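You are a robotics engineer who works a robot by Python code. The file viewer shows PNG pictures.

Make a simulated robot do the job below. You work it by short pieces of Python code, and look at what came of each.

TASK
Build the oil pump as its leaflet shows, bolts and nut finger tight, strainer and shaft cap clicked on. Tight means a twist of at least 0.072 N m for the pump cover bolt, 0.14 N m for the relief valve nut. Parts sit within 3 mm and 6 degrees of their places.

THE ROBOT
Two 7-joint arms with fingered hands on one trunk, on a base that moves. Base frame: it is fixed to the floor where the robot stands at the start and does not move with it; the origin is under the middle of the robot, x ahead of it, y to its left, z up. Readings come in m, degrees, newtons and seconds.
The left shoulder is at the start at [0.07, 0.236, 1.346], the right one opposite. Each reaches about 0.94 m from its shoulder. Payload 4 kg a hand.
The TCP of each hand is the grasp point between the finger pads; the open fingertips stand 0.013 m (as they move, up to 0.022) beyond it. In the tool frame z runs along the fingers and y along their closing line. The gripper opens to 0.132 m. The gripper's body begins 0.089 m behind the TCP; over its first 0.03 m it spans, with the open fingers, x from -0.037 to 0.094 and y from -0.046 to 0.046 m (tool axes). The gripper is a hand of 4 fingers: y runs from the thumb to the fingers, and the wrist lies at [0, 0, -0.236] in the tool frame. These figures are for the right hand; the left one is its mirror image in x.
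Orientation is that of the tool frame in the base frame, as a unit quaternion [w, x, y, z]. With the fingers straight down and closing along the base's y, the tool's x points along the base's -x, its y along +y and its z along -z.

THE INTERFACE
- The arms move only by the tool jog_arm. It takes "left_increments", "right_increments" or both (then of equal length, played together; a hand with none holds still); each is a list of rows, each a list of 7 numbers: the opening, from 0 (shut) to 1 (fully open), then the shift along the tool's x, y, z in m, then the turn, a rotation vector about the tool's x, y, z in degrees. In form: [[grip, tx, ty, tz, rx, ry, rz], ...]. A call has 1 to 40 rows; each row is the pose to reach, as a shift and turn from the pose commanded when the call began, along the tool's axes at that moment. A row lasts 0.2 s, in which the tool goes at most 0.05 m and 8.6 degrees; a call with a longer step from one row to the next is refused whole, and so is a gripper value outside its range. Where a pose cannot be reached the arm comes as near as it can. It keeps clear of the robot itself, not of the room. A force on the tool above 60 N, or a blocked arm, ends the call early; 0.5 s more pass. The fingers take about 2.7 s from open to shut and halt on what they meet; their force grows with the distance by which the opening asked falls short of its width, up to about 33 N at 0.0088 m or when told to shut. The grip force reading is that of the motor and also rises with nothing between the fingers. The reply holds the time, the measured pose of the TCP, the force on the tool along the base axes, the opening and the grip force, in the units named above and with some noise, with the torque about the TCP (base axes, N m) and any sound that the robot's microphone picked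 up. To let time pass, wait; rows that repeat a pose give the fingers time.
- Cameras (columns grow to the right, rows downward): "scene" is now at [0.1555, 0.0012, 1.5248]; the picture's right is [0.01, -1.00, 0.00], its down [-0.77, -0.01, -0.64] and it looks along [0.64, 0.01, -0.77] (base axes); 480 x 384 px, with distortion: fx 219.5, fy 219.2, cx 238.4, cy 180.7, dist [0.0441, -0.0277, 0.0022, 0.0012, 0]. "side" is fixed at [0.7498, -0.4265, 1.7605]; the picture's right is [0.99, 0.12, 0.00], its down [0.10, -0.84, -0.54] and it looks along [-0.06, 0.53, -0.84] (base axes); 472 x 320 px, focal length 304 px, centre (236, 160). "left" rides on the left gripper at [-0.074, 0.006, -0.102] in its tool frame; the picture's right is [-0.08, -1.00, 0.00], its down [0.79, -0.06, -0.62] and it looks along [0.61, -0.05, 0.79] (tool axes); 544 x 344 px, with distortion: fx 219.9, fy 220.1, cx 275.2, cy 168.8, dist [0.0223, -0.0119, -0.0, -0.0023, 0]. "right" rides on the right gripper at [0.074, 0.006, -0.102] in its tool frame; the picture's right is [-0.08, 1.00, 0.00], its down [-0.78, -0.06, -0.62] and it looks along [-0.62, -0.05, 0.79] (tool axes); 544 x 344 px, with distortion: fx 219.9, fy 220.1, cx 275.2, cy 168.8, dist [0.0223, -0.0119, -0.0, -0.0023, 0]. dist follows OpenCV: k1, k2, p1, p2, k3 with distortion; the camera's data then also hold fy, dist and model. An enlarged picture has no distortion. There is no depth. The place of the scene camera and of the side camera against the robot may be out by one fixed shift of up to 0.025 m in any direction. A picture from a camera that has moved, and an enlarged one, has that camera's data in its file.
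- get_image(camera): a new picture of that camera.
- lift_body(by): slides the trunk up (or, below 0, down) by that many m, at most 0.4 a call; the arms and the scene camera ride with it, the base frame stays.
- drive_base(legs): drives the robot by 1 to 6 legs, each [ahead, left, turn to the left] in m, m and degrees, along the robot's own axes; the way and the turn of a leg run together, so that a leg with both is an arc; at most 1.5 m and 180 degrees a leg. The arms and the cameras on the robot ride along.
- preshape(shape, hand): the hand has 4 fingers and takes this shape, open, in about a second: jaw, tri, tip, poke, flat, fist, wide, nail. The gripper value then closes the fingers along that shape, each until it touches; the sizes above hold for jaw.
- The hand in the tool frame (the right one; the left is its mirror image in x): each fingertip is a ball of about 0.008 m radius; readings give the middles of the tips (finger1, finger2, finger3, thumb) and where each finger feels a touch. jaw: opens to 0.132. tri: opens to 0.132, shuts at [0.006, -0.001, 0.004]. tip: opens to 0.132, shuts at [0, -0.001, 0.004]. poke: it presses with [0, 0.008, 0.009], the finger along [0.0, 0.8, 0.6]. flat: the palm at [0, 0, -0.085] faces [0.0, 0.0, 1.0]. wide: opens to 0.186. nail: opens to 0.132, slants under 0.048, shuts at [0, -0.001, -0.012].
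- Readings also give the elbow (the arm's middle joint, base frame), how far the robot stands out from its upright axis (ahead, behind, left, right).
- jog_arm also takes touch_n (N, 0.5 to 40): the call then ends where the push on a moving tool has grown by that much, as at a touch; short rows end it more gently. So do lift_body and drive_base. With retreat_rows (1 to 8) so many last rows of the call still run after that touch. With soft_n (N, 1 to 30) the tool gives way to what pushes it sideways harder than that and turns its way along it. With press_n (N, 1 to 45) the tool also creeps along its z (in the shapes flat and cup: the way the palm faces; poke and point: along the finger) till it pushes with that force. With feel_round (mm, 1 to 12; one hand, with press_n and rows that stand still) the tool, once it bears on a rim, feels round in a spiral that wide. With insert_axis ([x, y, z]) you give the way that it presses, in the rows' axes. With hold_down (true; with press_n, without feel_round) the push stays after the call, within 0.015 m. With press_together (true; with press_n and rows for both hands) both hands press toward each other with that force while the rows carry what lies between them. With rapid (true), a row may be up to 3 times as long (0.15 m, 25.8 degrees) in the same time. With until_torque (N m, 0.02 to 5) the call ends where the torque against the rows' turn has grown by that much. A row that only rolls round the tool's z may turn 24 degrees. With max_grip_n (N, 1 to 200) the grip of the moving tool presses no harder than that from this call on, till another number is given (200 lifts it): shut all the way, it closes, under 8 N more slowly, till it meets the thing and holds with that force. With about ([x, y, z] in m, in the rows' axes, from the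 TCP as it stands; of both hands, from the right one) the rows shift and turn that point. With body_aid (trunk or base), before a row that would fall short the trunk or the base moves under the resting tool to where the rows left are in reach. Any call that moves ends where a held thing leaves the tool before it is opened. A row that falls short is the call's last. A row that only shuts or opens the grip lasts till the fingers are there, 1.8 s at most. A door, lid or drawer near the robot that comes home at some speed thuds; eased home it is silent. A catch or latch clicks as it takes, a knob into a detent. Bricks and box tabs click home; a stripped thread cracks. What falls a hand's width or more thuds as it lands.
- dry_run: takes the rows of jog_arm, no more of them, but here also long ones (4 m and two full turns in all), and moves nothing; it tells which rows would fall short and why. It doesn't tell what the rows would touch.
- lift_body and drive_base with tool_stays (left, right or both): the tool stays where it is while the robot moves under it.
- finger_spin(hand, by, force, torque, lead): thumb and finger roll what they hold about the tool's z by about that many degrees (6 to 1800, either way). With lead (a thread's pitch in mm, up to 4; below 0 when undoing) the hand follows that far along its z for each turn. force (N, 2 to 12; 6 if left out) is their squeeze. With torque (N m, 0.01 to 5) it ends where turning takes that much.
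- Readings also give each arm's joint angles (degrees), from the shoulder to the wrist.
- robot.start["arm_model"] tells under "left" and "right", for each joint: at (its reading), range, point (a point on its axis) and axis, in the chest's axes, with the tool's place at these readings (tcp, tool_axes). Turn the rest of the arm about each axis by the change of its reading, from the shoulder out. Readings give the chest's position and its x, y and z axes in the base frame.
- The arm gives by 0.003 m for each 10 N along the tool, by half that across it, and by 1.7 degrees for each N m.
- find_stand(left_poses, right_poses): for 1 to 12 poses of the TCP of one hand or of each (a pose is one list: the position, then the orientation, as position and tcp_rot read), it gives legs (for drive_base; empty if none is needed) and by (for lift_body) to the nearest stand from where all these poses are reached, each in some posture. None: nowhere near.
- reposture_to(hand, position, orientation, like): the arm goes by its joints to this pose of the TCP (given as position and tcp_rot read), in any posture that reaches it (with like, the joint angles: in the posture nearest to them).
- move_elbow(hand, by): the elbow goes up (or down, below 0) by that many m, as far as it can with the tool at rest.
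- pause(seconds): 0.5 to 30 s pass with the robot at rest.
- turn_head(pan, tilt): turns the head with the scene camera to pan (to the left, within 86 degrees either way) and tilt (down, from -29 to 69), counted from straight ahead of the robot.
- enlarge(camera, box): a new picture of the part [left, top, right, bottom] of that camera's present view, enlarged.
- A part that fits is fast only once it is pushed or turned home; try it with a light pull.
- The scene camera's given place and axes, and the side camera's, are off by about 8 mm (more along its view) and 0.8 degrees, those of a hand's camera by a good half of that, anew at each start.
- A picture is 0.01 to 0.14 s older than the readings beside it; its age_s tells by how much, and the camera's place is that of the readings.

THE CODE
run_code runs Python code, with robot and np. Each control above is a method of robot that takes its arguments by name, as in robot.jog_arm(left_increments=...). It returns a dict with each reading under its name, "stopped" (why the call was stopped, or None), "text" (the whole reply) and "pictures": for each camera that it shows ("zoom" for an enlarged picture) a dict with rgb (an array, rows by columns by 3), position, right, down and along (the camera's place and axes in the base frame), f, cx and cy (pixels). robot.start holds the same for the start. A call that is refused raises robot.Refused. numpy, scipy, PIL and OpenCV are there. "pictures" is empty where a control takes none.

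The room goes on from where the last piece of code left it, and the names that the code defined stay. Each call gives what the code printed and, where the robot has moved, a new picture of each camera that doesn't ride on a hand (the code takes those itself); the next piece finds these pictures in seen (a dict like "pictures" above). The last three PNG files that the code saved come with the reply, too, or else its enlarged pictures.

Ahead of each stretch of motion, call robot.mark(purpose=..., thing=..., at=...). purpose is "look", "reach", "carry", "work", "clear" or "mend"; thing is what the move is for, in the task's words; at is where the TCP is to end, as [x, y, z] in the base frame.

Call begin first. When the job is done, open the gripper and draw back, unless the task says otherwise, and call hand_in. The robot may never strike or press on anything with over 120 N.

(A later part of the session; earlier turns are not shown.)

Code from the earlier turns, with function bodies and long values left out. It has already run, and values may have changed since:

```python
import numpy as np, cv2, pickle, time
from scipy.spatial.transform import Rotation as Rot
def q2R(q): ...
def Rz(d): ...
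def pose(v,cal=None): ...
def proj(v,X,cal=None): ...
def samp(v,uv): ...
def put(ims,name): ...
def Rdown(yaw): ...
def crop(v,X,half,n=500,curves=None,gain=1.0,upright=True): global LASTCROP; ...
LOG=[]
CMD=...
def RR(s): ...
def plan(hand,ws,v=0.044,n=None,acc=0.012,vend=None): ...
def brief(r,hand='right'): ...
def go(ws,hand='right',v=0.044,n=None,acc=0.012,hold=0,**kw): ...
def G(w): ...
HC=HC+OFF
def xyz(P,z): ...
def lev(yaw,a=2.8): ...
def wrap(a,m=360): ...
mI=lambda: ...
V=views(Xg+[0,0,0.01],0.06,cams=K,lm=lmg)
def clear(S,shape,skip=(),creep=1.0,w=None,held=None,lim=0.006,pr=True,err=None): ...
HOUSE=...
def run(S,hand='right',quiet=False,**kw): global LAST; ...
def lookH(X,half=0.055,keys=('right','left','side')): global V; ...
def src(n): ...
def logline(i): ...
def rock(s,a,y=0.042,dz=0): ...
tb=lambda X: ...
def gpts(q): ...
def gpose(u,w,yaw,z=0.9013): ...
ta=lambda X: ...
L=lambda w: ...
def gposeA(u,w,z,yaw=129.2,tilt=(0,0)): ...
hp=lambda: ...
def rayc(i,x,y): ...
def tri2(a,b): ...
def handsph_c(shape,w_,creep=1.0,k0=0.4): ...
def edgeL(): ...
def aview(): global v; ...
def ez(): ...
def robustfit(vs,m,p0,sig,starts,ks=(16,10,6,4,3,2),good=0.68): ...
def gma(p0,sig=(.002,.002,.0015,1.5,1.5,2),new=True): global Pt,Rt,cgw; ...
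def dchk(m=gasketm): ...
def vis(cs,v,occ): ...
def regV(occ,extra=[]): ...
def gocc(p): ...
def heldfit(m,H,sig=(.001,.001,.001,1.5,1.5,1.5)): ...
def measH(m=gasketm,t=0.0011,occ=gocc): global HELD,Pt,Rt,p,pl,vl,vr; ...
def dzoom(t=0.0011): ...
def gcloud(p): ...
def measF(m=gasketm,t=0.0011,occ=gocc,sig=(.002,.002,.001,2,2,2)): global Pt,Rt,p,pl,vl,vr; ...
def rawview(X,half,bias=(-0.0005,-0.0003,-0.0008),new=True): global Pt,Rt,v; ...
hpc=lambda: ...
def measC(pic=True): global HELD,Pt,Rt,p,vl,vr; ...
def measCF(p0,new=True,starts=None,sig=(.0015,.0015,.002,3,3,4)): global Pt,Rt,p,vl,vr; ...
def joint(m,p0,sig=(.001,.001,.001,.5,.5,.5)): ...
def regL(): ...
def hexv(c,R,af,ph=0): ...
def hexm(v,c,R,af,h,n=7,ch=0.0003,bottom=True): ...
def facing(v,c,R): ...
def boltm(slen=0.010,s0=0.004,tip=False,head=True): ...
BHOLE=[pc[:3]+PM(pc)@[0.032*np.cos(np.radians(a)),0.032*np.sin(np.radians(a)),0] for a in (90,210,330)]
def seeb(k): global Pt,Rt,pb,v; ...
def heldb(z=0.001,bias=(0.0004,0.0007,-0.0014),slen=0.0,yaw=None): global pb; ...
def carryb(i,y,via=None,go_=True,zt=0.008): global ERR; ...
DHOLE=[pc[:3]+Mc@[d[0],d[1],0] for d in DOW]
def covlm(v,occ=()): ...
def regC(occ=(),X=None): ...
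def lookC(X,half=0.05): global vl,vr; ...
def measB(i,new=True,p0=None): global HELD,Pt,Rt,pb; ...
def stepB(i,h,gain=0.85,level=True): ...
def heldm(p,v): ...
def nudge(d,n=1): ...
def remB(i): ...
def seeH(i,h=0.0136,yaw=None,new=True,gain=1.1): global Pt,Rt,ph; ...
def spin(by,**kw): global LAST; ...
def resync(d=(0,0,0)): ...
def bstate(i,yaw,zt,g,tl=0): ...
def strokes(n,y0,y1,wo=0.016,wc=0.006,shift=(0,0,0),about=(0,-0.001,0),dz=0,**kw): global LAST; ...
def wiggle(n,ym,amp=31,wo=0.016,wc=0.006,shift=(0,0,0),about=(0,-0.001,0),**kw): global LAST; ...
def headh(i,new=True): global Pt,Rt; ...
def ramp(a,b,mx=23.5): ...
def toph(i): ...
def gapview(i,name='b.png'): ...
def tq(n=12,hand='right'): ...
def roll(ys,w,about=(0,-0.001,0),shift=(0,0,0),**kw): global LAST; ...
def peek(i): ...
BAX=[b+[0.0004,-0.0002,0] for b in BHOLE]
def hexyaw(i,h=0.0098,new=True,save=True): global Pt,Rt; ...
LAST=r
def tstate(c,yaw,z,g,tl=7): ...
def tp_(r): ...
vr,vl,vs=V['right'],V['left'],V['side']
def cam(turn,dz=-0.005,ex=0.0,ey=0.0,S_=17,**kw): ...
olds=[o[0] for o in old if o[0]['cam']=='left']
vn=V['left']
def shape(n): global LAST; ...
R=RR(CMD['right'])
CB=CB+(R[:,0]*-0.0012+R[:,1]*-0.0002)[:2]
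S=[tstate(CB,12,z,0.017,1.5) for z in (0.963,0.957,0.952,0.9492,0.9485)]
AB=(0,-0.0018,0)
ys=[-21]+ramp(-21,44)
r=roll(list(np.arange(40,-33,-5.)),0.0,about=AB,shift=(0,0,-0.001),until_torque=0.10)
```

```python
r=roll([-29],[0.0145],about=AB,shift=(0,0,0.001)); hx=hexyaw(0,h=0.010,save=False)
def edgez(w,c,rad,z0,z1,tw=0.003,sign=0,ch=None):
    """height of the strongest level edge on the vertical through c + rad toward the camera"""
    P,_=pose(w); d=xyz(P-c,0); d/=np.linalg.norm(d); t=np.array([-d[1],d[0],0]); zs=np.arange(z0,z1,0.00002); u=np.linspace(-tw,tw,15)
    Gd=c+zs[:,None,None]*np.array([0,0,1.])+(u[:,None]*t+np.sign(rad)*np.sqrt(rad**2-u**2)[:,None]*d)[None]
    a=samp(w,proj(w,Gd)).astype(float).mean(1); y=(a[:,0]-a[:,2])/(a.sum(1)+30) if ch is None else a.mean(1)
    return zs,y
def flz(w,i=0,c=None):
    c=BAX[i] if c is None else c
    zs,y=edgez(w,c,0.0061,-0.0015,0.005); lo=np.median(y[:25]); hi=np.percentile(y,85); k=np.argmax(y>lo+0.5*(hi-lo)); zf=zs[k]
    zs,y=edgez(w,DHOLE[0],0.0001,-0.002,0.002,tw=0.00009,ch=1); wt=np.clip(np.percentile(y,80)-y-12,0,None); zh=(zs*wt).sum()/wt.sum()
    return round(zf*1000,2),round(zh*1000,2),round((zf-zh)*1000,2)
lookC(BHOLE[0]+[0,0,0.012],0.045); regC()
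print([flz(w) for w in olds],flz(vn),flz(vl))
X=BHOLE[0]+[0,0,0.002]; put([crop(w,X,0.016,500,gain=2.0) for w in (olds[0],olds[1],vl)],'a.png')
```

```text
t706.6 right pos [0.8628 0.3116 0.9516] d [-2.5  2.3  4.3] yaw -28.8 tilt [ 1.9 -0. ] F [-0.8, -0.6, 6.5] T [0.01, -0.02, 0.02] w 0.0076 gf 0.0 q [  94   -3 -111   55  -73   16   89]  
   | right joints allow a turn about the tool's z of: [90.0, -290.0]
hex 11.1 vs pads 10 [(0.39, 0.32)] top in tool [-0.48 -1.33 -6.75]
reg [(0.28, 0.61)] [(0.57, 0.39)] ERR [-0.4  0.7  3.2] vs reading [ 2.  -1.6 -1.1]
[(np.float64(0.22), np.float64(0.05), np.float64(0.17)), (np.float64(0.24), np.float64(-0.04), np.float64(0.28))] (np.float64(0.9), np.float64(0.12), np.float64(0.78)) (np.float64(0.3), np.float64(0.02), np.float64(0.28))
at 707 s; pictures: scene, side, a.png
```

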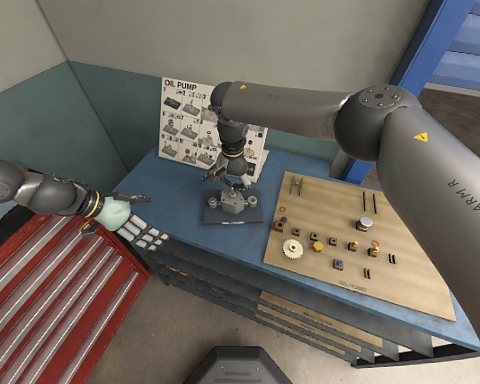

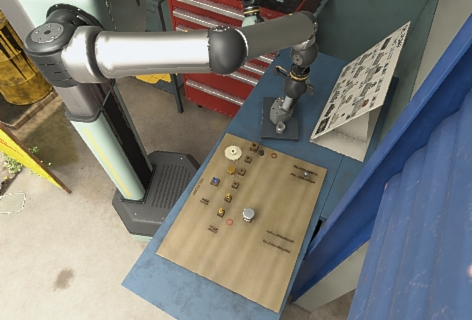

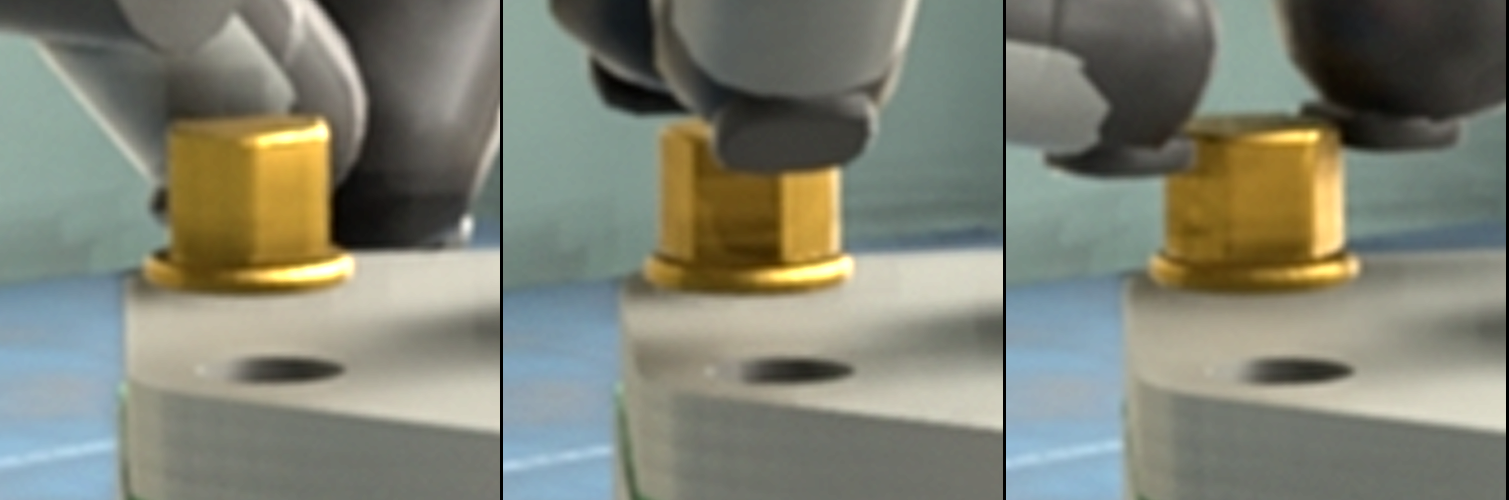

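```python
ys=[-29]+ramp(-29,40); r=roll(ys+[40],[0.0145]*len(ys)+[0.0],about=AB,max_grip_n=9); tp_(r)
def tighten(turn,dz=-0.006,S_=20,tq=0.10,step=7,AB=AB):
    global LAST
    s=CMD['right']; R0=RR(s); t=R0.T@[0,0,dz]; n=int(np.ceil(turn/step))
    rows=[[0.,*(t*0.55),0,0,1.5],[0.,*t,0,0,4]]+[[0.,*t,0,0,a] for a in np.linspace(4,turn,n+1)[1:]]
    r=robot.jog_arm(right_increments=[[float(x) for x in q] for q in rows],about=list(AB),max_grip_n=S_,until_torque=tq); LAST=r
    R=q2R(r['right_tcp_rot']); y1=s['yaw']-turn
    if r['stopped']: y1=y1+wrap(np.degrees(np.arctan2(-R[1,0],-R[0,0]))-y1)
    Rn=R0@Rz(s['yaw']-y1); CMD['right']=dict(P=s['P']+R0@AB+[0,0,dz]-Rn@AB,yaw=float(y1),tilt=np.degrees(Rot.from_matrix(Rn@Rdown(y1).T).as_rotvec()),g=0.)
    LOG.append(('right',dict(CMD['right']),r)); brief(r); tp_(r); return r
r=tighten(62); peek(0)
```

```text
t709.1 right pos [0.8608 0.3091 0.9512] d [-2.4  0.   3.9] yaw 40.1 tilt [1.7 0.5] F [-0.2, -0.7, 10.5] T [-0.04, -0.03, -0.01] w 0.0044 gf 9.2 q [ 100   -5 -126   60  -60   27   30]  
   | right joints allow a turn about the tool's z of: [160.0, -220.0]
[[-0.1, 7.6, -12.0], [0.0, -11.5, -13.6]]
t710.6 right pos [0.8642 0.309  0.9489] d [ 0.6 -0.3  7.6] yaw 24.8 tilt [1.8 0.5] F [0.8, -0.8, 3.0] T [-0.01, -0.02, -0.01] w 0.0012 gf 20.0 q [  98   -4 -122   58  -64   24   42] STOP: stopped in row 6 (right hand): the held thing left the tool; the commanded pose is now the measured one
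   | right joints allow a turn about the tool's z of: [140.0, -230.0]
   | stopped in row 6 (right hand): the held thing left the tool; the commanded pose is now the measured one
[[0.0, 0.0, -16.1], [0.4, -7.1, -17.9]]
reg [(0.31, 0.65)] [(0.45, 0.32)] ERR [ 3.1 -1.1  6.4] vs reading [ 2.6 -0.8 -1.2]
top in tool [ 1.41  1.74 -8.91]
at 711 s; pictures: scene, side, a.png
```

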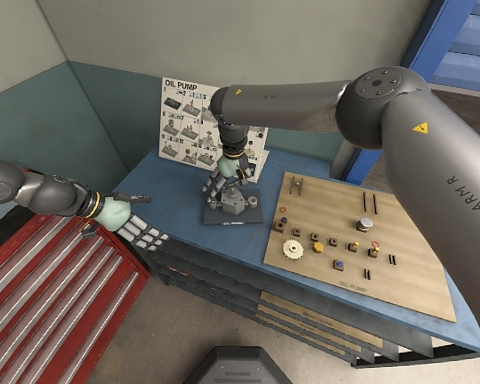

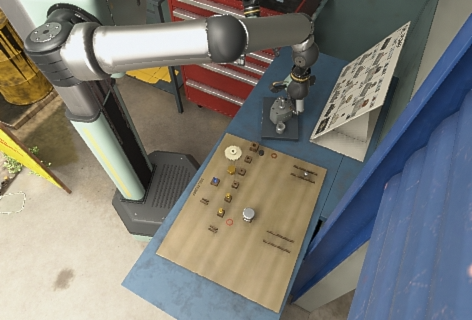

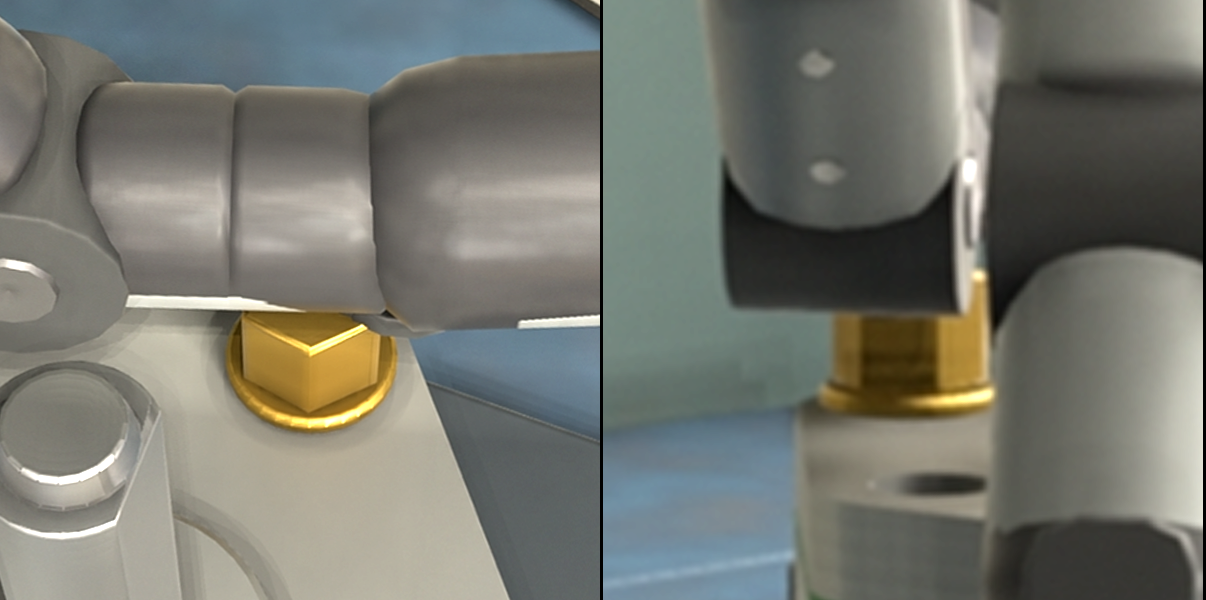

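```python
resync((0.001,-0.0005,-0.0015)); s=CMD['right']; R=RR(s); hx=hexyaw(0,h=0.0098,save=False)
sh=R[:,0]*0.0012+R[:,1]*0.003
r=roll([30,36,42],0.0,about=(0,0,0),shift=sh+[0,0,0.003],max_grip_n=12)
r=run([CMD['right']]*8,press_n=28); tp_(r); CMD['right']['P'][2]=r['right_position'][2]-0.009; peek(0)
```

```text
hex 58.7 vs pads 4 [(0.41, 0.33)] top in tool [ 1.42  1.43 -9.17]
t711.9 right pos [0.8615 0.3087 0.954 ] d [-1.4 -2.   3.5] yaw 42.0 tilt [2.  0.4] F [1.3, -1.4, 3.0] T [0.0, 0.0, 0.02] w 0.0 gf 12.6 q [ 100   -4 -125   61  -61   26   27]  
   | right joints allow a turn about the tool's z of: [160.0, -220.0]
t713.7 right pos [0.864  0.3102 0.9479] d [ 1.1 -0.5 -2.6] yaw 41.8 tilt [ 2.4 -0.1] F [1.9, -3.0, 28.7] T [0.01, 0.07, 0.0] w 0.0031 gf 11.7 q [  99   -5 -125   59  -60   26   27]  
   | left_mean force: [0.04, 0.03, 0.2]
   | right_mean force: [1.72, -2.15, 20.19]
   | right joints allow a turn about the tool's z of: [160.0, -220.0]
[[-0.1, 2.1, -16.2], [0.3, -8.3, -18.6]]
reg [(0.33, 0.49)] [(0.43, 0.35)] ERR [ 3.1 -1.2  7.1] vs reading [ 2.  -0.6 -1.9]
top in tool [  1.08   0.62 -10.65]
at 714 s; pictures: scene, side, a.png
```

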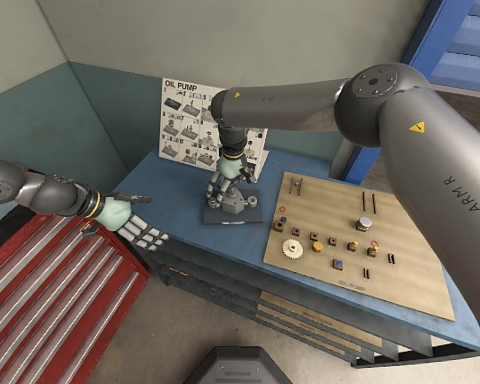

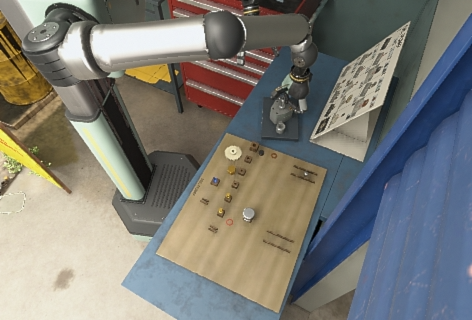

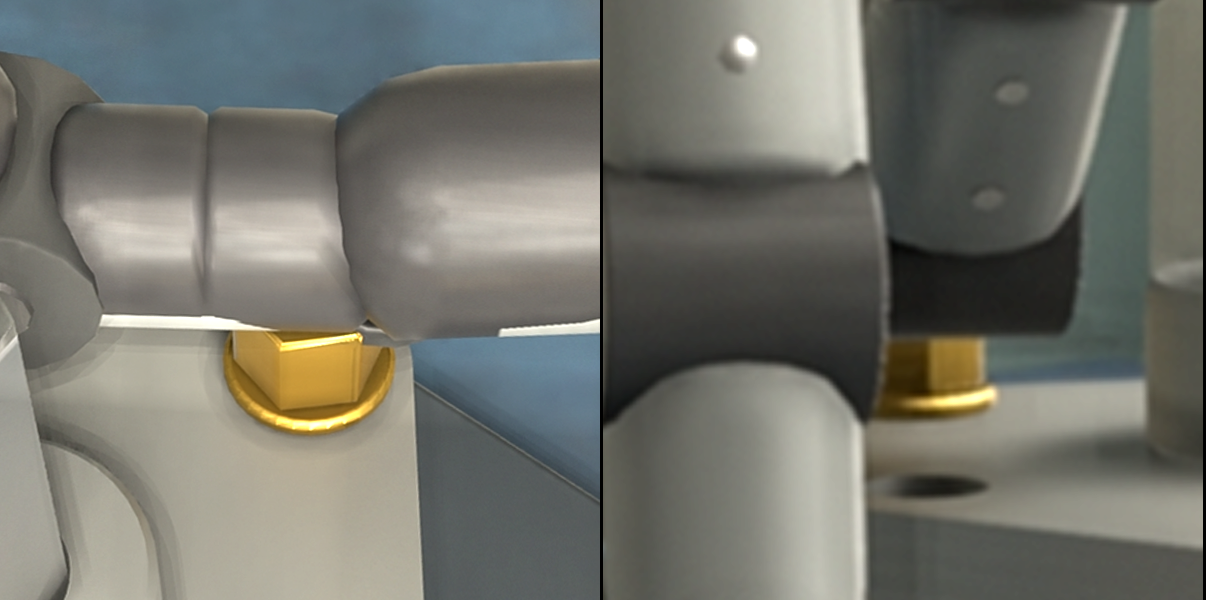

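```python
r=roll([19,-4,-27],0.0,about=(0.001,0.0005,0),until_torque=0.05); tp_(r); print(r['stopped']); peek(0)
```

```text
t714.8 right pos [0.8593 0.3085 0.9471] d [-3.1 -1.   8.2] yaw -27.1 tilt [ 2.4 -0.1] F [-2.7, -3.6, 28.9] T [0.09, -0.04, 0.0] w 0.0031 gf 5.2 q [  92   -2 -110   54  -73   14   86]  
   | right joints allow a turn about the tool's z of: [90.0, -280.0]
[[-0.1, 2.1, -16.2], [0.1, -8.8, -17.3]]
None
reg [(0.1, 0.7)] [(0.57, 0.4)] ERR [-2.8 -0.8  6.4] vs reading [ 0.4  0.2 -1.8]
top in tool [ -4.34   2.84 -11.31]
at 715 s; pictures: scene, side, a.png
```

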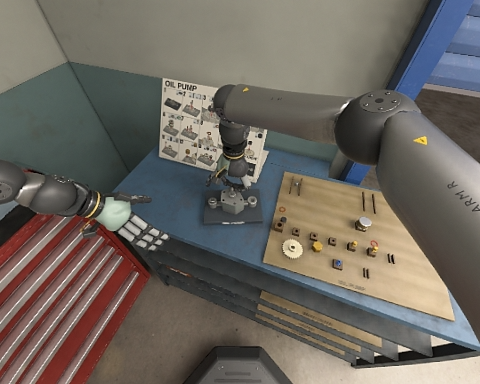

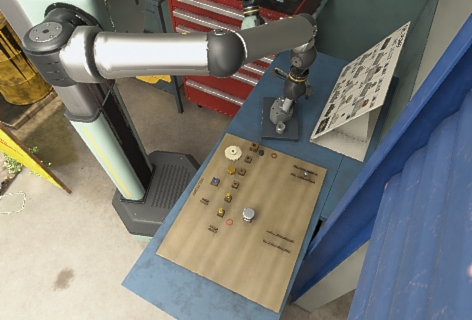

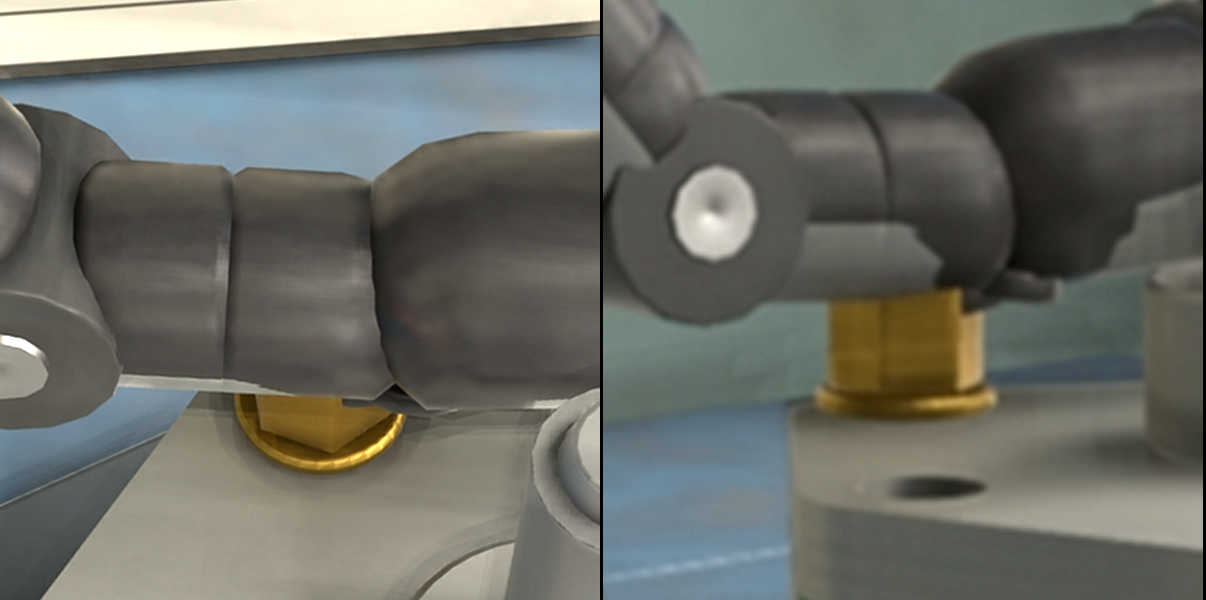

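```python
r=robot.pause(seconds=1.0); LAST=r; brief(r); tp_(r); lookC(BHOLE[0]+[0,0,0.012],0.045); regC(); print(flz(vl))
X=BHOLE[0]+[0,0,0.002]; put([crop(w,X,0.016,500,gain=2.0) for w in (olds[0],vl)],'a.png')
```

```text
t715.9 right pos [0.8588 0.3066 0.9476] d [-3.6 -2.9  8.7] yaw -27.1 tilt [ 2.2 -0.1] F [-6.0, -7.8, 31.8] T [0.02, -0.07, 0.01] w 0.0035 gf 8.2 q [  92   -2 -110   55  -73   14   86]  
   | left_mean force: [-0.07, 0.17, 0.16]
   | right_mean force: [-3.89, -5.16, 26.62]
   | right_touch: [-, [0.0001, 0.0006, -0.0121], -, -]
[[0.3, -0.5, -16.7], [0.4, -13.2, -15.4]]
reg [(0.18, 0.71)] [(0.53, 0.37)] ERR [-0.4 -3.2  7.3] vs reading [ 3.3 -0.3 -1.4]
(np.float64(0.12), np.float64(-0.11), np.float64(0.23))
at 716 s; pictures: scene, side, a.png
```

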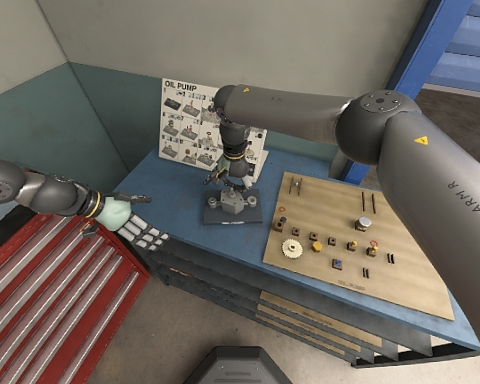

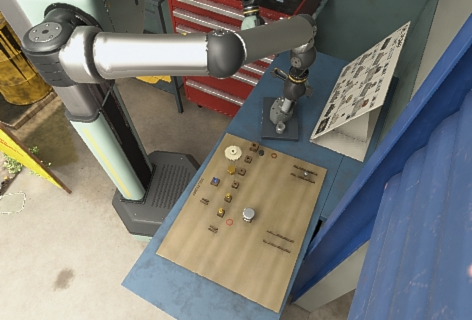

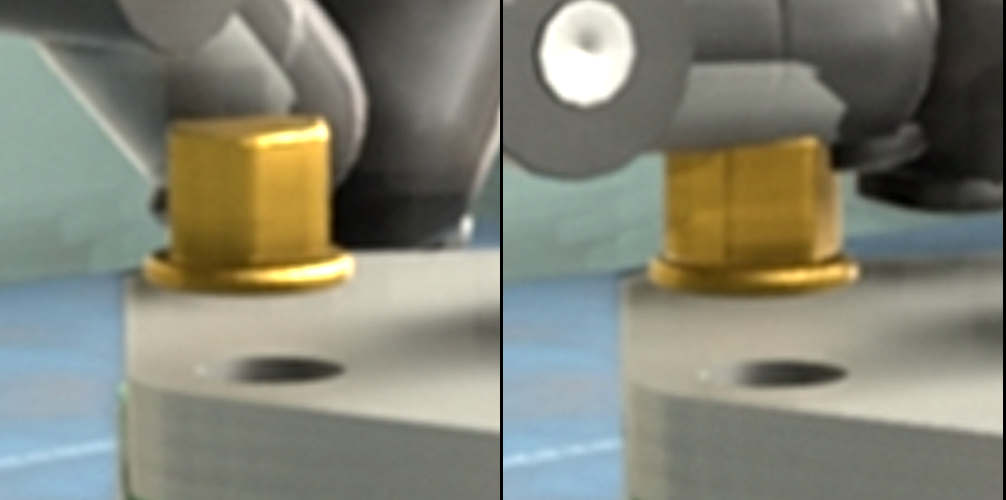

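```python
robot.mark(purpose='mend',thing='pump cover bolt 1',at=[0.863,0.309,0.958])
s=CMD['right']; r=run([dict(s,P=s['P']+[0,0,z],g=G(w)) for z,w in ((0.006,0),(0.013,0),(0.017,0.008),(0.018,0.016),(0.018,0.016))]); tp_(r); hx=hexyaw(0); lookC(BHOLE[0]+[0,0,0.012],0.045); regC(); print(flz(vl))
```

```text
t716.6 right pos [0.8618 0.3019 0.9468] d [0. 0. 0.] yaw -27.2 tilt [2.4 0. ] F [-4.7, -10.6, 12.3] T [-0.08, 0.01, 0.02] w 0.0 gf 12.1 q [  92   -1 -109   56  -73   14   86] STOP: stopped in row 1 (right hand): the held thing left the tool; the commanded pose is now the measured one
   | right joints allow a turn about the tool's z of: [90.0, -280.0]
   | stopped in row 1 (right hand): the held thing left the tool; the commanded pose is now the measured one
[[0.1, -1.4, -13.7], [0.2, -10.4, -14.5]]
hex 26.1 vs pads 23 [(0.24, 0.13)] top in tool [  1.38   9.11 -10.96]
reg [(0.3, 0.63)] [(0.58, 0.42)] ERR [1.3 0.1 1. ] vs reading [1.3 0.1 1. ]
(np.float64(0.2), np.float64(-0.08), np.float64(0.28))
at 717 s; pictures: scene, side, a.png
```

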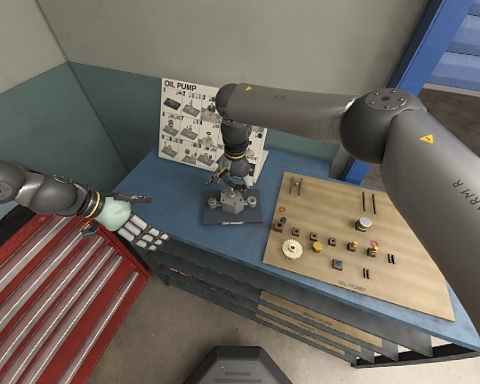

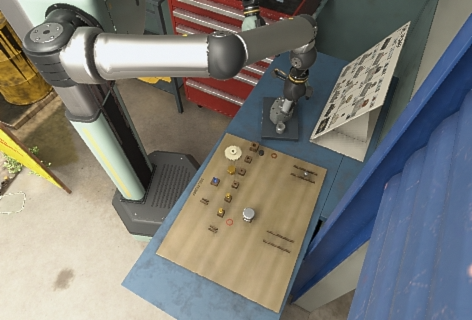

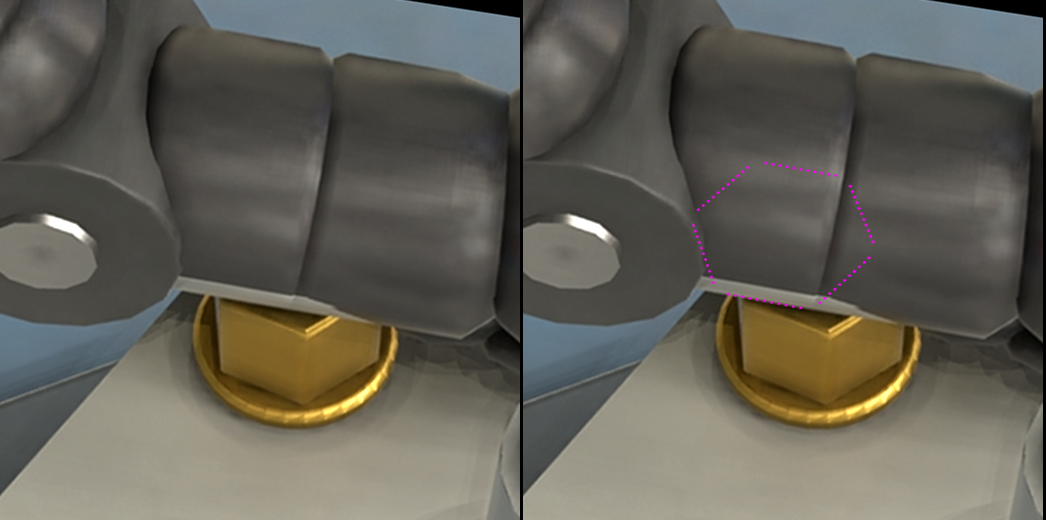

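```python
s=CMD['right']; s['P']=s['P']+[0.0007,0.0016,-0.003]
P1=np.array([0.8640,0.3090,0.962])
S=[dict(s,P=s['P']+[0,0,0.004],g=G(0.010)),dict(s,P=s['P']+[0,0,0.010],g=G(0.016)),dict(s,P=s['P']*0.5+P1*0.5+[0,0,0.007],g=G(0.016)),dict(s,P=P1,g=G(0.016)),dict(s,P=P1,g=G(0.016))]
r=run(S); tp_(r); hx=hexyaw(0); lookC(BHOLE[0]+[0,0,0.012],0.045); regC(); print(flz(vl))
X=BHOLE[0]+[0,0,0.002]; put([crop(w,X,0.016,500,gain=2.0) for w in (olds[0],vl)],'b.png')
```

```text
t718.6 right pos [0.8624 0.3131 0.9633] d [-1.6  4.1  1.3] yaw -27.1 tilt [2.3 0. ] F [-0.1, 0.2, 0.3] T [0.01, -0.03, 0.03] w 0.0161 gf 0.0 q [  95   -3 -111   56  -72   17   88]  
   | right joints allow a turn about the tool's z of: [90.0, -290.0]
[[-0.4, 15.9, -11.0], [0.7, -17.8, -12.0]]
hex 10.4 vs pads 8 [(0.77, 0.15)] top in tool [-0.84 -3.19  5.08]
reg [(0.17, 0.62)] [(0.57, 0.38)] ERR [1.  3.6 0.7] vs reading [ 2.6 -0.5 -0.6]
(np.float64(0.24), np.float64(-0.02), np.float64(0.26))
at 719 s; pictures: scene, side, a.png, b.png
```

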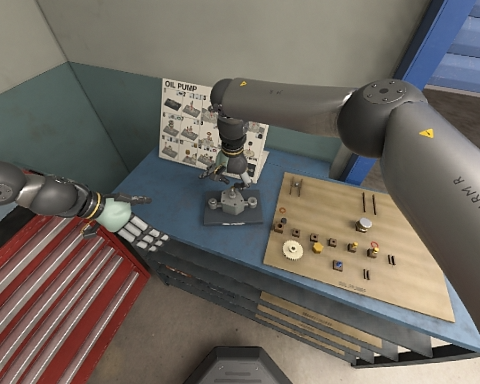

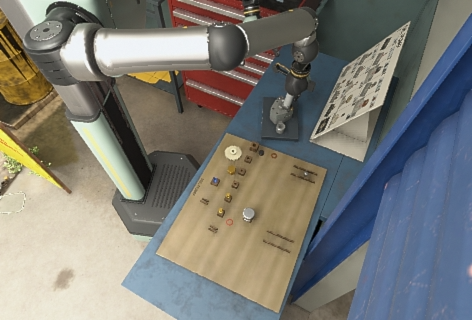

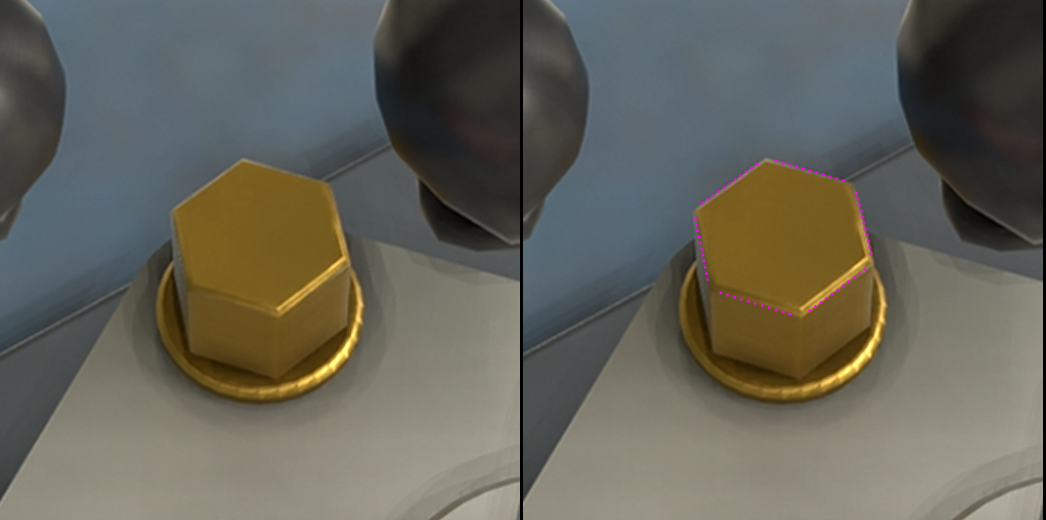

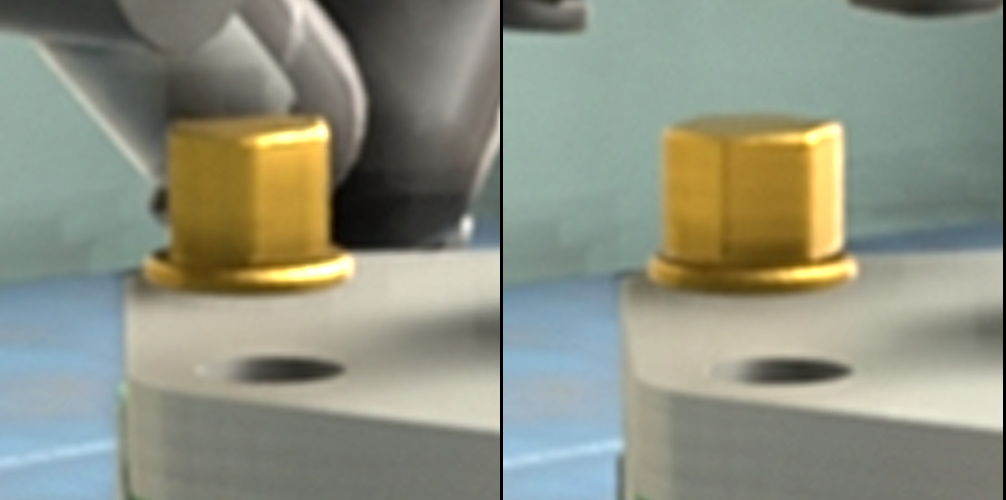

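```python
CMD['right']['P']=np.array(LAST['right_position'])-[-0.0015,0.0005,0.0008]; s=CMD['right']; R=RR(s)
CB=(s['P']+R@np.array([-0.0006,-0.0029,0.005]))[:2]; print(CB)
def tst(yaw,z,g,tl=1.5,pp=(0,-0.0014,-0.008)):
    t=lev(yaw,tl); P=xyz(CB,0)-RR(dict(yaw=yaw,tilt=t))@np.array(pp); P[2]=z; return dict(P=P,yaw=yaw,tilt=t,g=G(g))
robot.mark(purpose='work',thing='pump cover bolt 1',at=[0.863,0.310,0.948])
S=plan('right',[tst(42,0.957,0)],v=0.047,acc=0.03); S=[dict(x,g=0.) for x in S]+[tst(42,0.955,0)]*2
r=run(S,max_grip_n=12); tp_(r); peek(0)
```

```text
[0.8631 0.31  ]
t721.7 right pos [0.8605 0.3109 0.9552] d [-1.5 -0.3  0.2] yaw 42.2 tilt [1.  1.1] F [0.7, -0.9, 0.1] T [0.02, -0.01, 0.03] w 0.0 gf 12.3 q [ 101   -7 -128   60  -59   30   28]  
   | right joints allow a turn about the tool's z of: [160.0, -210.0]
[[0.2, 3.2, -12.1], [0.3, -6.3, -14.0]]
reg [(0.28, 0.38)] [(0.44, 0.36)] ERR [ 0.8 -0.3 -2.3] vs reading [ 2.3 -0.1 -2.5]
top in tool [-0.09 -2.69 -3.94]
at 722 s; pictures: scene, side, a.png
```

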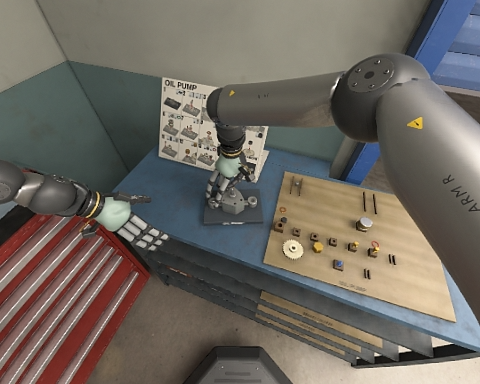

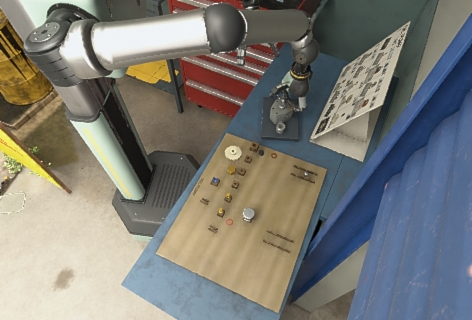

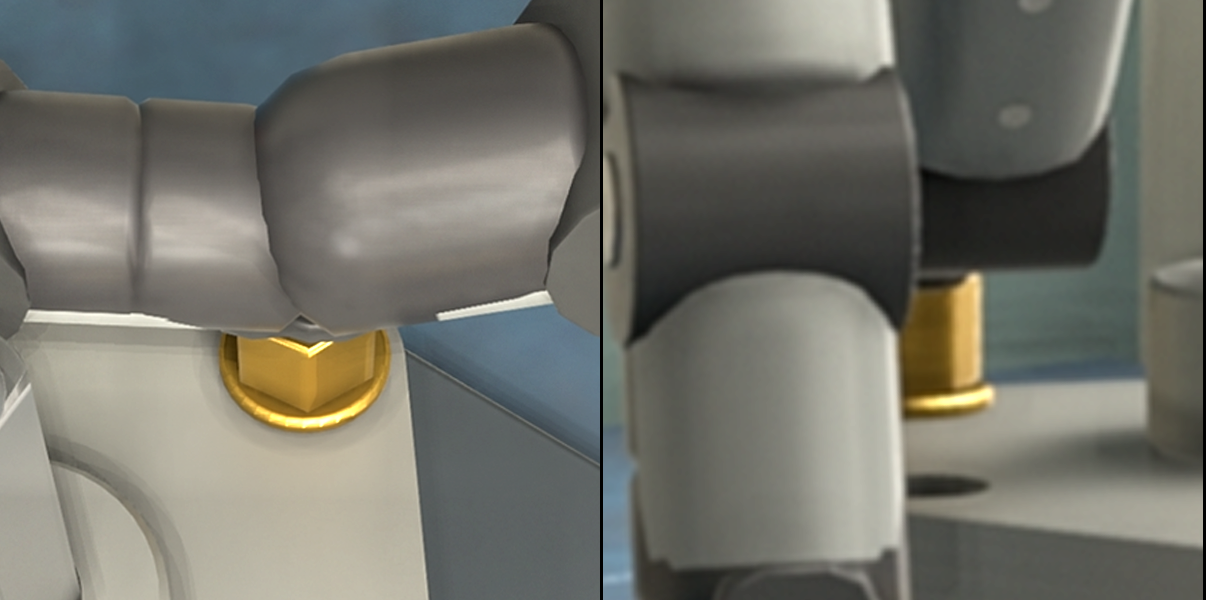

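```python
def ptwist(turn,depth=0.014,tq=0.03,step=23.5,AB=(0,-0.0016,-0.008),ex=0,ey=0,lift=True):
    global LAST
    s=CMD['right']; R0=RR(s); t=R0.T@[0,0,-depth]; e=np.array([ex,ey,0]); n=int(np.ceil(turn/step))
    rows=[[0.,*(t*f+e),0,0,0] for f in (0.3,0.7,1,1)]+[[0.,*(t+e),0,0,a] for a in np.linspace(0,turn,n+1)[1:]]
    r=robot.jog_arm(right_increments=[[float(x) for x in q] for q in rows],about=list(AB),**({'until_torque':tq} if tq else {})); LAST=r
    R=q2R(r['right_tcp_rot']); y1=s['yaw']-turn
    if r['stopped']: y1=y1+wrap(np.degrees(np.arctan2(-R[1,0],-R[0,0]))-y1)
    Rn=R0@Rz(s['yaw']-y1); CMD['right']=dict(P=s['P']+R0@(np.array(AB)+e)+[0,0,-depth]-Rn@AB,yaw=float(y1),tilt=np.degrees(Rot.from_matrix(Rn@Rdown(y1).T).as_rotvec()),g=0.)
    LOG.append(('right',dict(CMD['right']),r)); brief(r); tp_(r)
    if lift:
        up=depth+0.002
        if r['stopped'] and 'measured' in r['stopped']: resync(); up=0.008
        s=CMD['right']; run([dict(s,P=s['P']+[0,0,up*f]) for f in (0.4,0.85,1)])
    return r
r=ptwist(70,ey=-0.0006); lookC(BHOLE[0]+[0,0,0.012],0.045); regC(); print(flz(vl)); peek(0)
```

```text
t723.6 right pos [0.8652 0.3099 0.9496] d [ 0.9 -1.   8.6] yaw -27.6 tilt [1.1 0.7] F [0.9, -0.1, 17.8] T [0.01, -0.03, -0.02] w 0.0007 gf 12.1 q [  93   -5 -112   51  -73   17   86]  
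   | right joints allow a turn about the tool's z of: [90.0, -280.0]
[[0.3, 5.0, -13.8], [-0.4, -6.8, -17.2]]
t724.7 right pos [0.8639 0.3093 0.957 ] d [-0.4 -1.6  0. ] yaw -27.5 tilt [0.8 0.9] F [0.6, -1.2, -0.2] T [0.0, -0.01, -0.05] w 0.0001 gf 11.9 q [  96   -5 -115   54  -72   20   88]  
   | right joints allow a turn about the tool's z of: [90.0, -280.0]
reg [(0.29, 0.5)] [(0.54, 0.27)] ERR [ 1.3 -2.  -0.9] vs reading [ 1.7 -0.4 -0.9]
(np.float64(0.26), np.float64(-0.01), np.float64(0.27))
reg [(0.29, 0.48)] [(0.54, 0.32)] ERR [ 1.3 -2.  -0.9] vs reading [ 1.7 -0.4 -1. ]
top in tool [ 0.68 -0.46 -0.58]
at 725 s; pictures: scene, side, a.png
```

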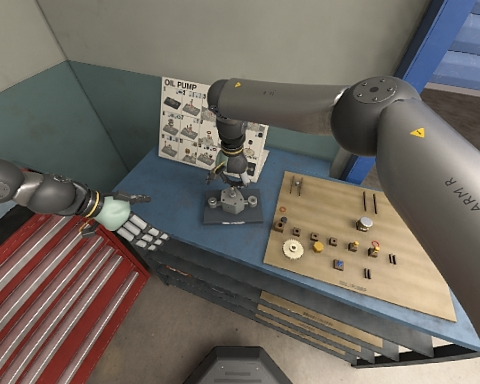

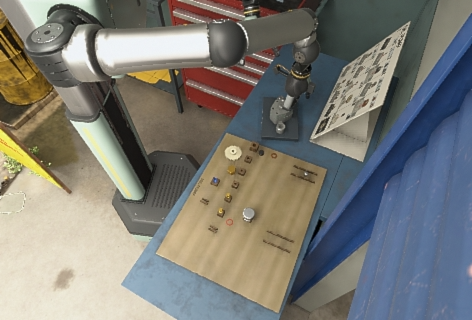

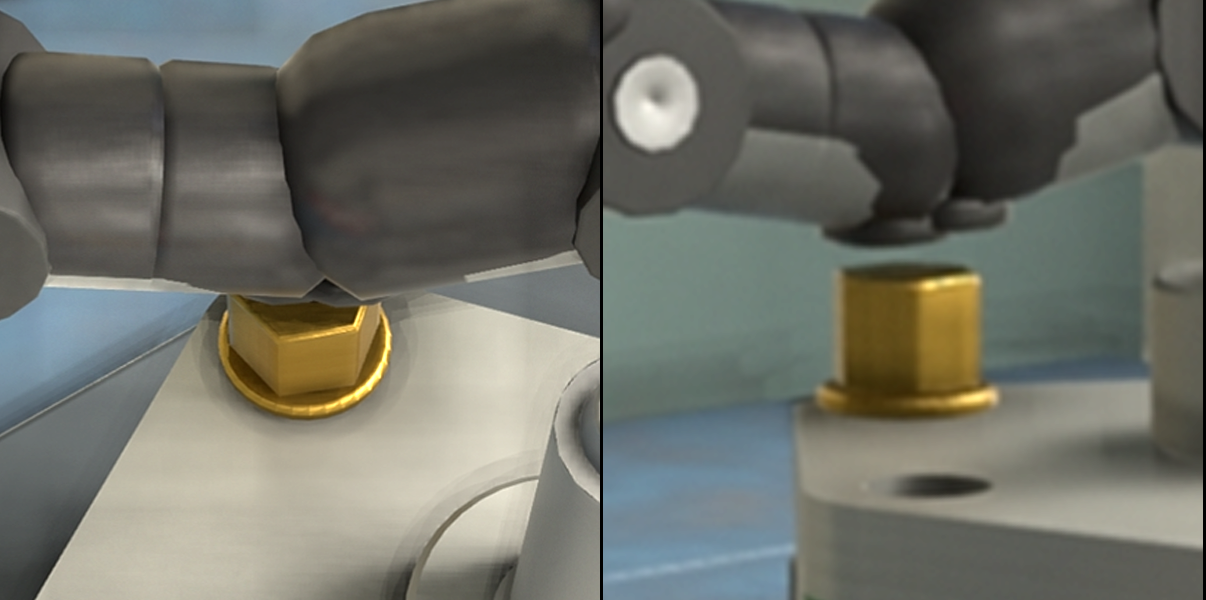

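```python
robot.mark(purpose='mend',thing='pump cover bolt 1',at=[0.863,0.310,0.974])
def tst(yaw,z,g,tl=2.5,pp=(0,-0.001,0.010)):
    t=lev(yaw,tl); P=xyz(CB,0)-RR(dict(yaw=yaw,tilt=t))@np.array(pp); P[2]=z; return dict(P=P,yaw=yaw,tilt=t,g=G(g))
CB=CB+[0,0.0003]
r=go(tst(-5,0.976,0),acc=0.01); shape('tip')
S=plan('right',[tst(42,0.9745,0)],n=10); S=[dict(x,g=G(w)) for x,w in zip(S,(.105,.08,.055,.03,.01,0,0,0,0,0))]+[tst(42,0.9745,0)]*3
r=run(S,max_grip_n=18); tp_(r); hx=hexyaw(0,save=False); peek(0)
```

```text
t726.7 right pos [0.8614 0.31   0.975 ] d [-1.8 -0.8 -1. ] yaw -4.7 tilt [ 2.5 -0.2] F [-0.1, -0.5, -0.3] T [0.01, 0.02, 0.01] w 0.0001 gf 12.3 q [  99   -2 -116   61  -68   22   70]  
   | right joints allow a turn about the tool's z of: [110.0, -260.0]
t730.8 right pos [0.8605 0.3082 0.9748] d [-2.2 -2.5  0.3] yaw 41.9 tilt [1.7 1.9] F [-0.4, -0.7, 0.3] T [0.01, -0.02, 0.02] w 0.0284 gf 0.1 q [ 103   -6 -128   60  -59   32   29]  
   | left_mean force: [-0.05, -0.23, -0.03]
   | right_mean force: [-0.1, -0.01, -0.01]
   | right joints allow a turn about the tool's z of: [160.0, -220.0]
[[-0.2, 13.9, 5.0], [-0.2, -31.7, 4.2]]
hex 35.8 vs pads 24 [(0.44, 0.42)] top in tool [-2.15 -1.13 16.65]
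reg [(0.26, 0.54)] [(0.54, 0.37)] ERR [ 0.5 -2.3 -1.9] vs reading [ 2.7  0.2 -2.2]
top in tool [-1.51 -1.36 15.9 ]
at 732 s; pictures: scene, side, a.png
```

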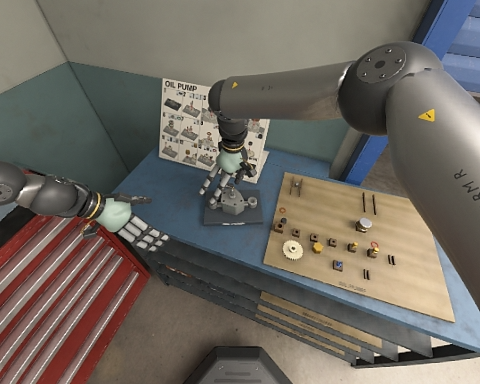

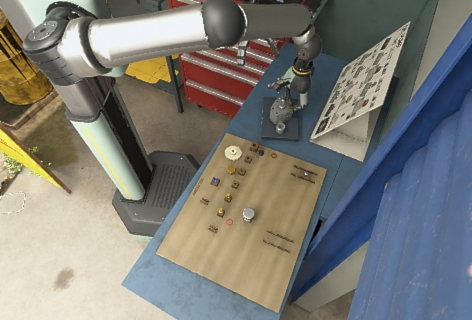

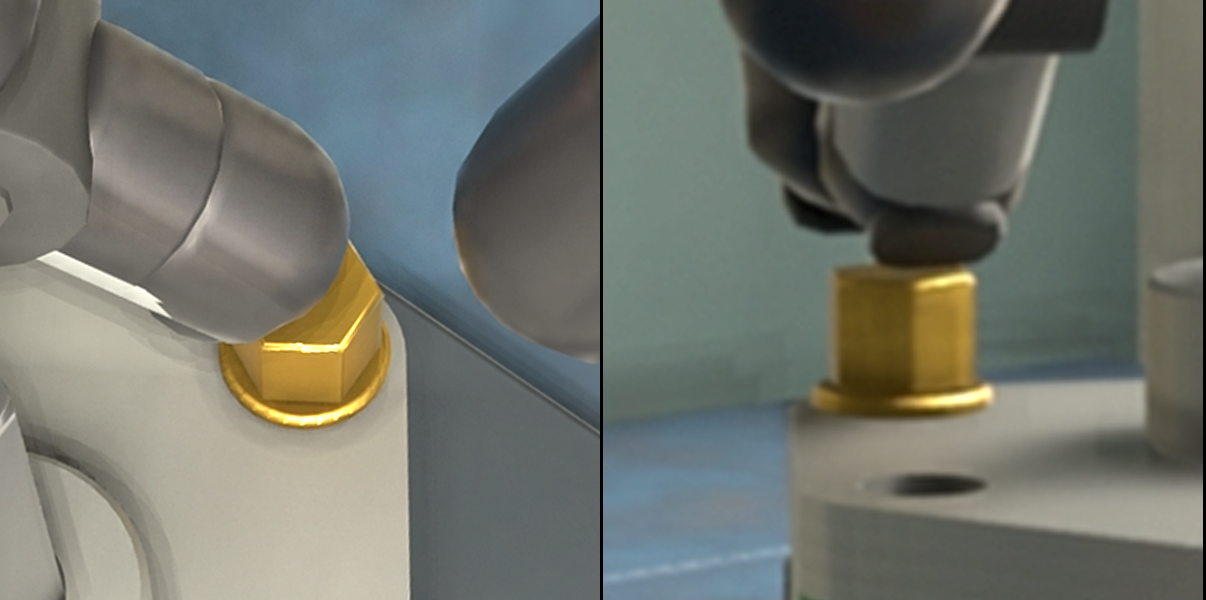

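```python
s=CMD['right']; R=RR(s); robot.mark(purpose='work',thing='pump cover bolt 1',at=[0.863,0.310,0.964])
r=run([s],quiet=True); tp_(r)
s2=dict(s,P=s['P']+R[:,0]*-0.0006+R[:,1]*-0.0007-[0,0,0.002]); r=run([s2]*7,press_n=34); tp_(r); CMD['right']['P'][2]=r['right_position'][2]-0.016; peek(0)
```

```text
[[-0.1, 4.6, 5.9], [0.1, -10.9, 4.1]]
t734.0 right pos [0.869  0.2971 0.9595] d [  5.4 -13.5 -13. ] yaw 41.7 tilt [1.6 1. ] F [6.6, -20.2, 30.7] T [0.22, 0.17, 0.08] w 0.0003 gf 18.2 q [ 101   -6 -129   58  -58   31   28]  
   | left_mean force: [0.2, -0.41, -0.17]
   | right_mean force: [7.99, -15.01, 22.13]
   | right joints allow a turn about the tool's z of: [160.0, -210.0]
[[-0.1, 0.3, 2.6], [-0.5, -1.9, -4.1]]
reg [(0.3, 0.68)] [(0.35, 0.48)] ERR [  7.7 -14.8  14.7] vs reading [ 2.3 -1.3 -1.3]
top in tool [-3.79 14.03  2.21]
at 734 s; pictures: scene, side, a.png
```

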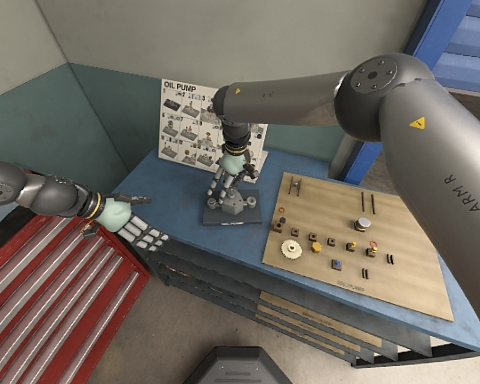

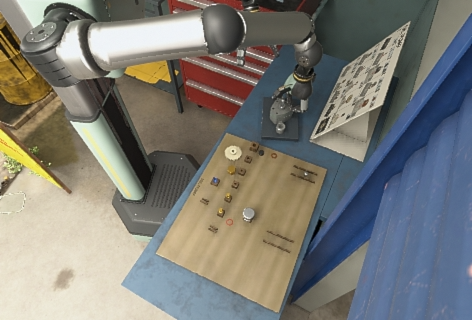

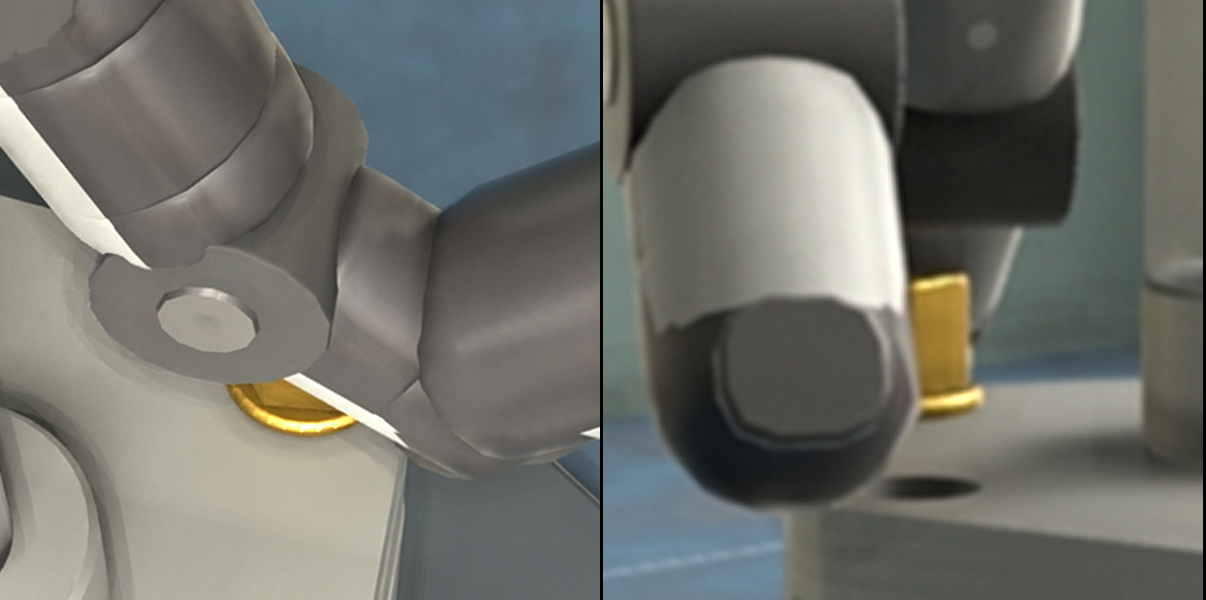

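```python
s=CMD['right']; robot.mark(purpose='mend',thing='pump cover bolt 1',at=[0.863,0.310,0.976])
S=[dict(s,P=s['P']+[0,0,z]) for z in (0.008,0.018,0.028,0.034,0.036,0.036)]
r=run(S); tp_(r)
lookH(BHOLE[0]+[0,0,0.01],0.06); vr,vl,vs=V['right'],V['left'],V['side']; print(np.round(vl['adj']*1000,2)); regC(); print(np.round(vl['adj']*1000,2),flz(vl)); hx=hexyaw(0,save=False)
X=xyz(HC,0.935); put([crop(vr,BHOLE[0],0.03,500,gain=1.2),crop(vs,X,0.09,500,HOUSE+covlm(vs),gain=1.4),crop(vl,X,0.07,500,covlm(vl)+HOUSE,gain=1.4)],'a.png')
```

```text
t736.1 right pos [0.8616 0.311  0.9827] d [-2.   0.4  3.2] yaw 42.3 tilt [1.7 1.6] F [0.4, -0.2, 0.3] T [0.0, 0.01, 0.03] w 0.0 gf 17.8 q [ 104   -6 -127   61  -60   32   28]  
   | right joints allow a turn about the tool's z of: [160.0, -220.0]
[[-0.4, 3.9, 6.8], [-0.7, 0.4, -2.3]]
[-0.53  0.07  1.07  3.89  9.5   3.36]
reg [(0.27, 0.62)] [(0.65, 0.3)] ERR [ 0.5 -0.8  0.5] vs reading [ 2.5 -1.3 -2.7]
[ 0.08 -0.05  1.29  3.92  9.45  3.41] (np.float64(0.04), np.float64(-0.1), np.float64(0.14))
hex 50.7 vs pads -21 [(0.39, 0.22)] top in tool [-1.48 -1.39 24.56]
at 736 s; pictures: scene, side, a.png
```

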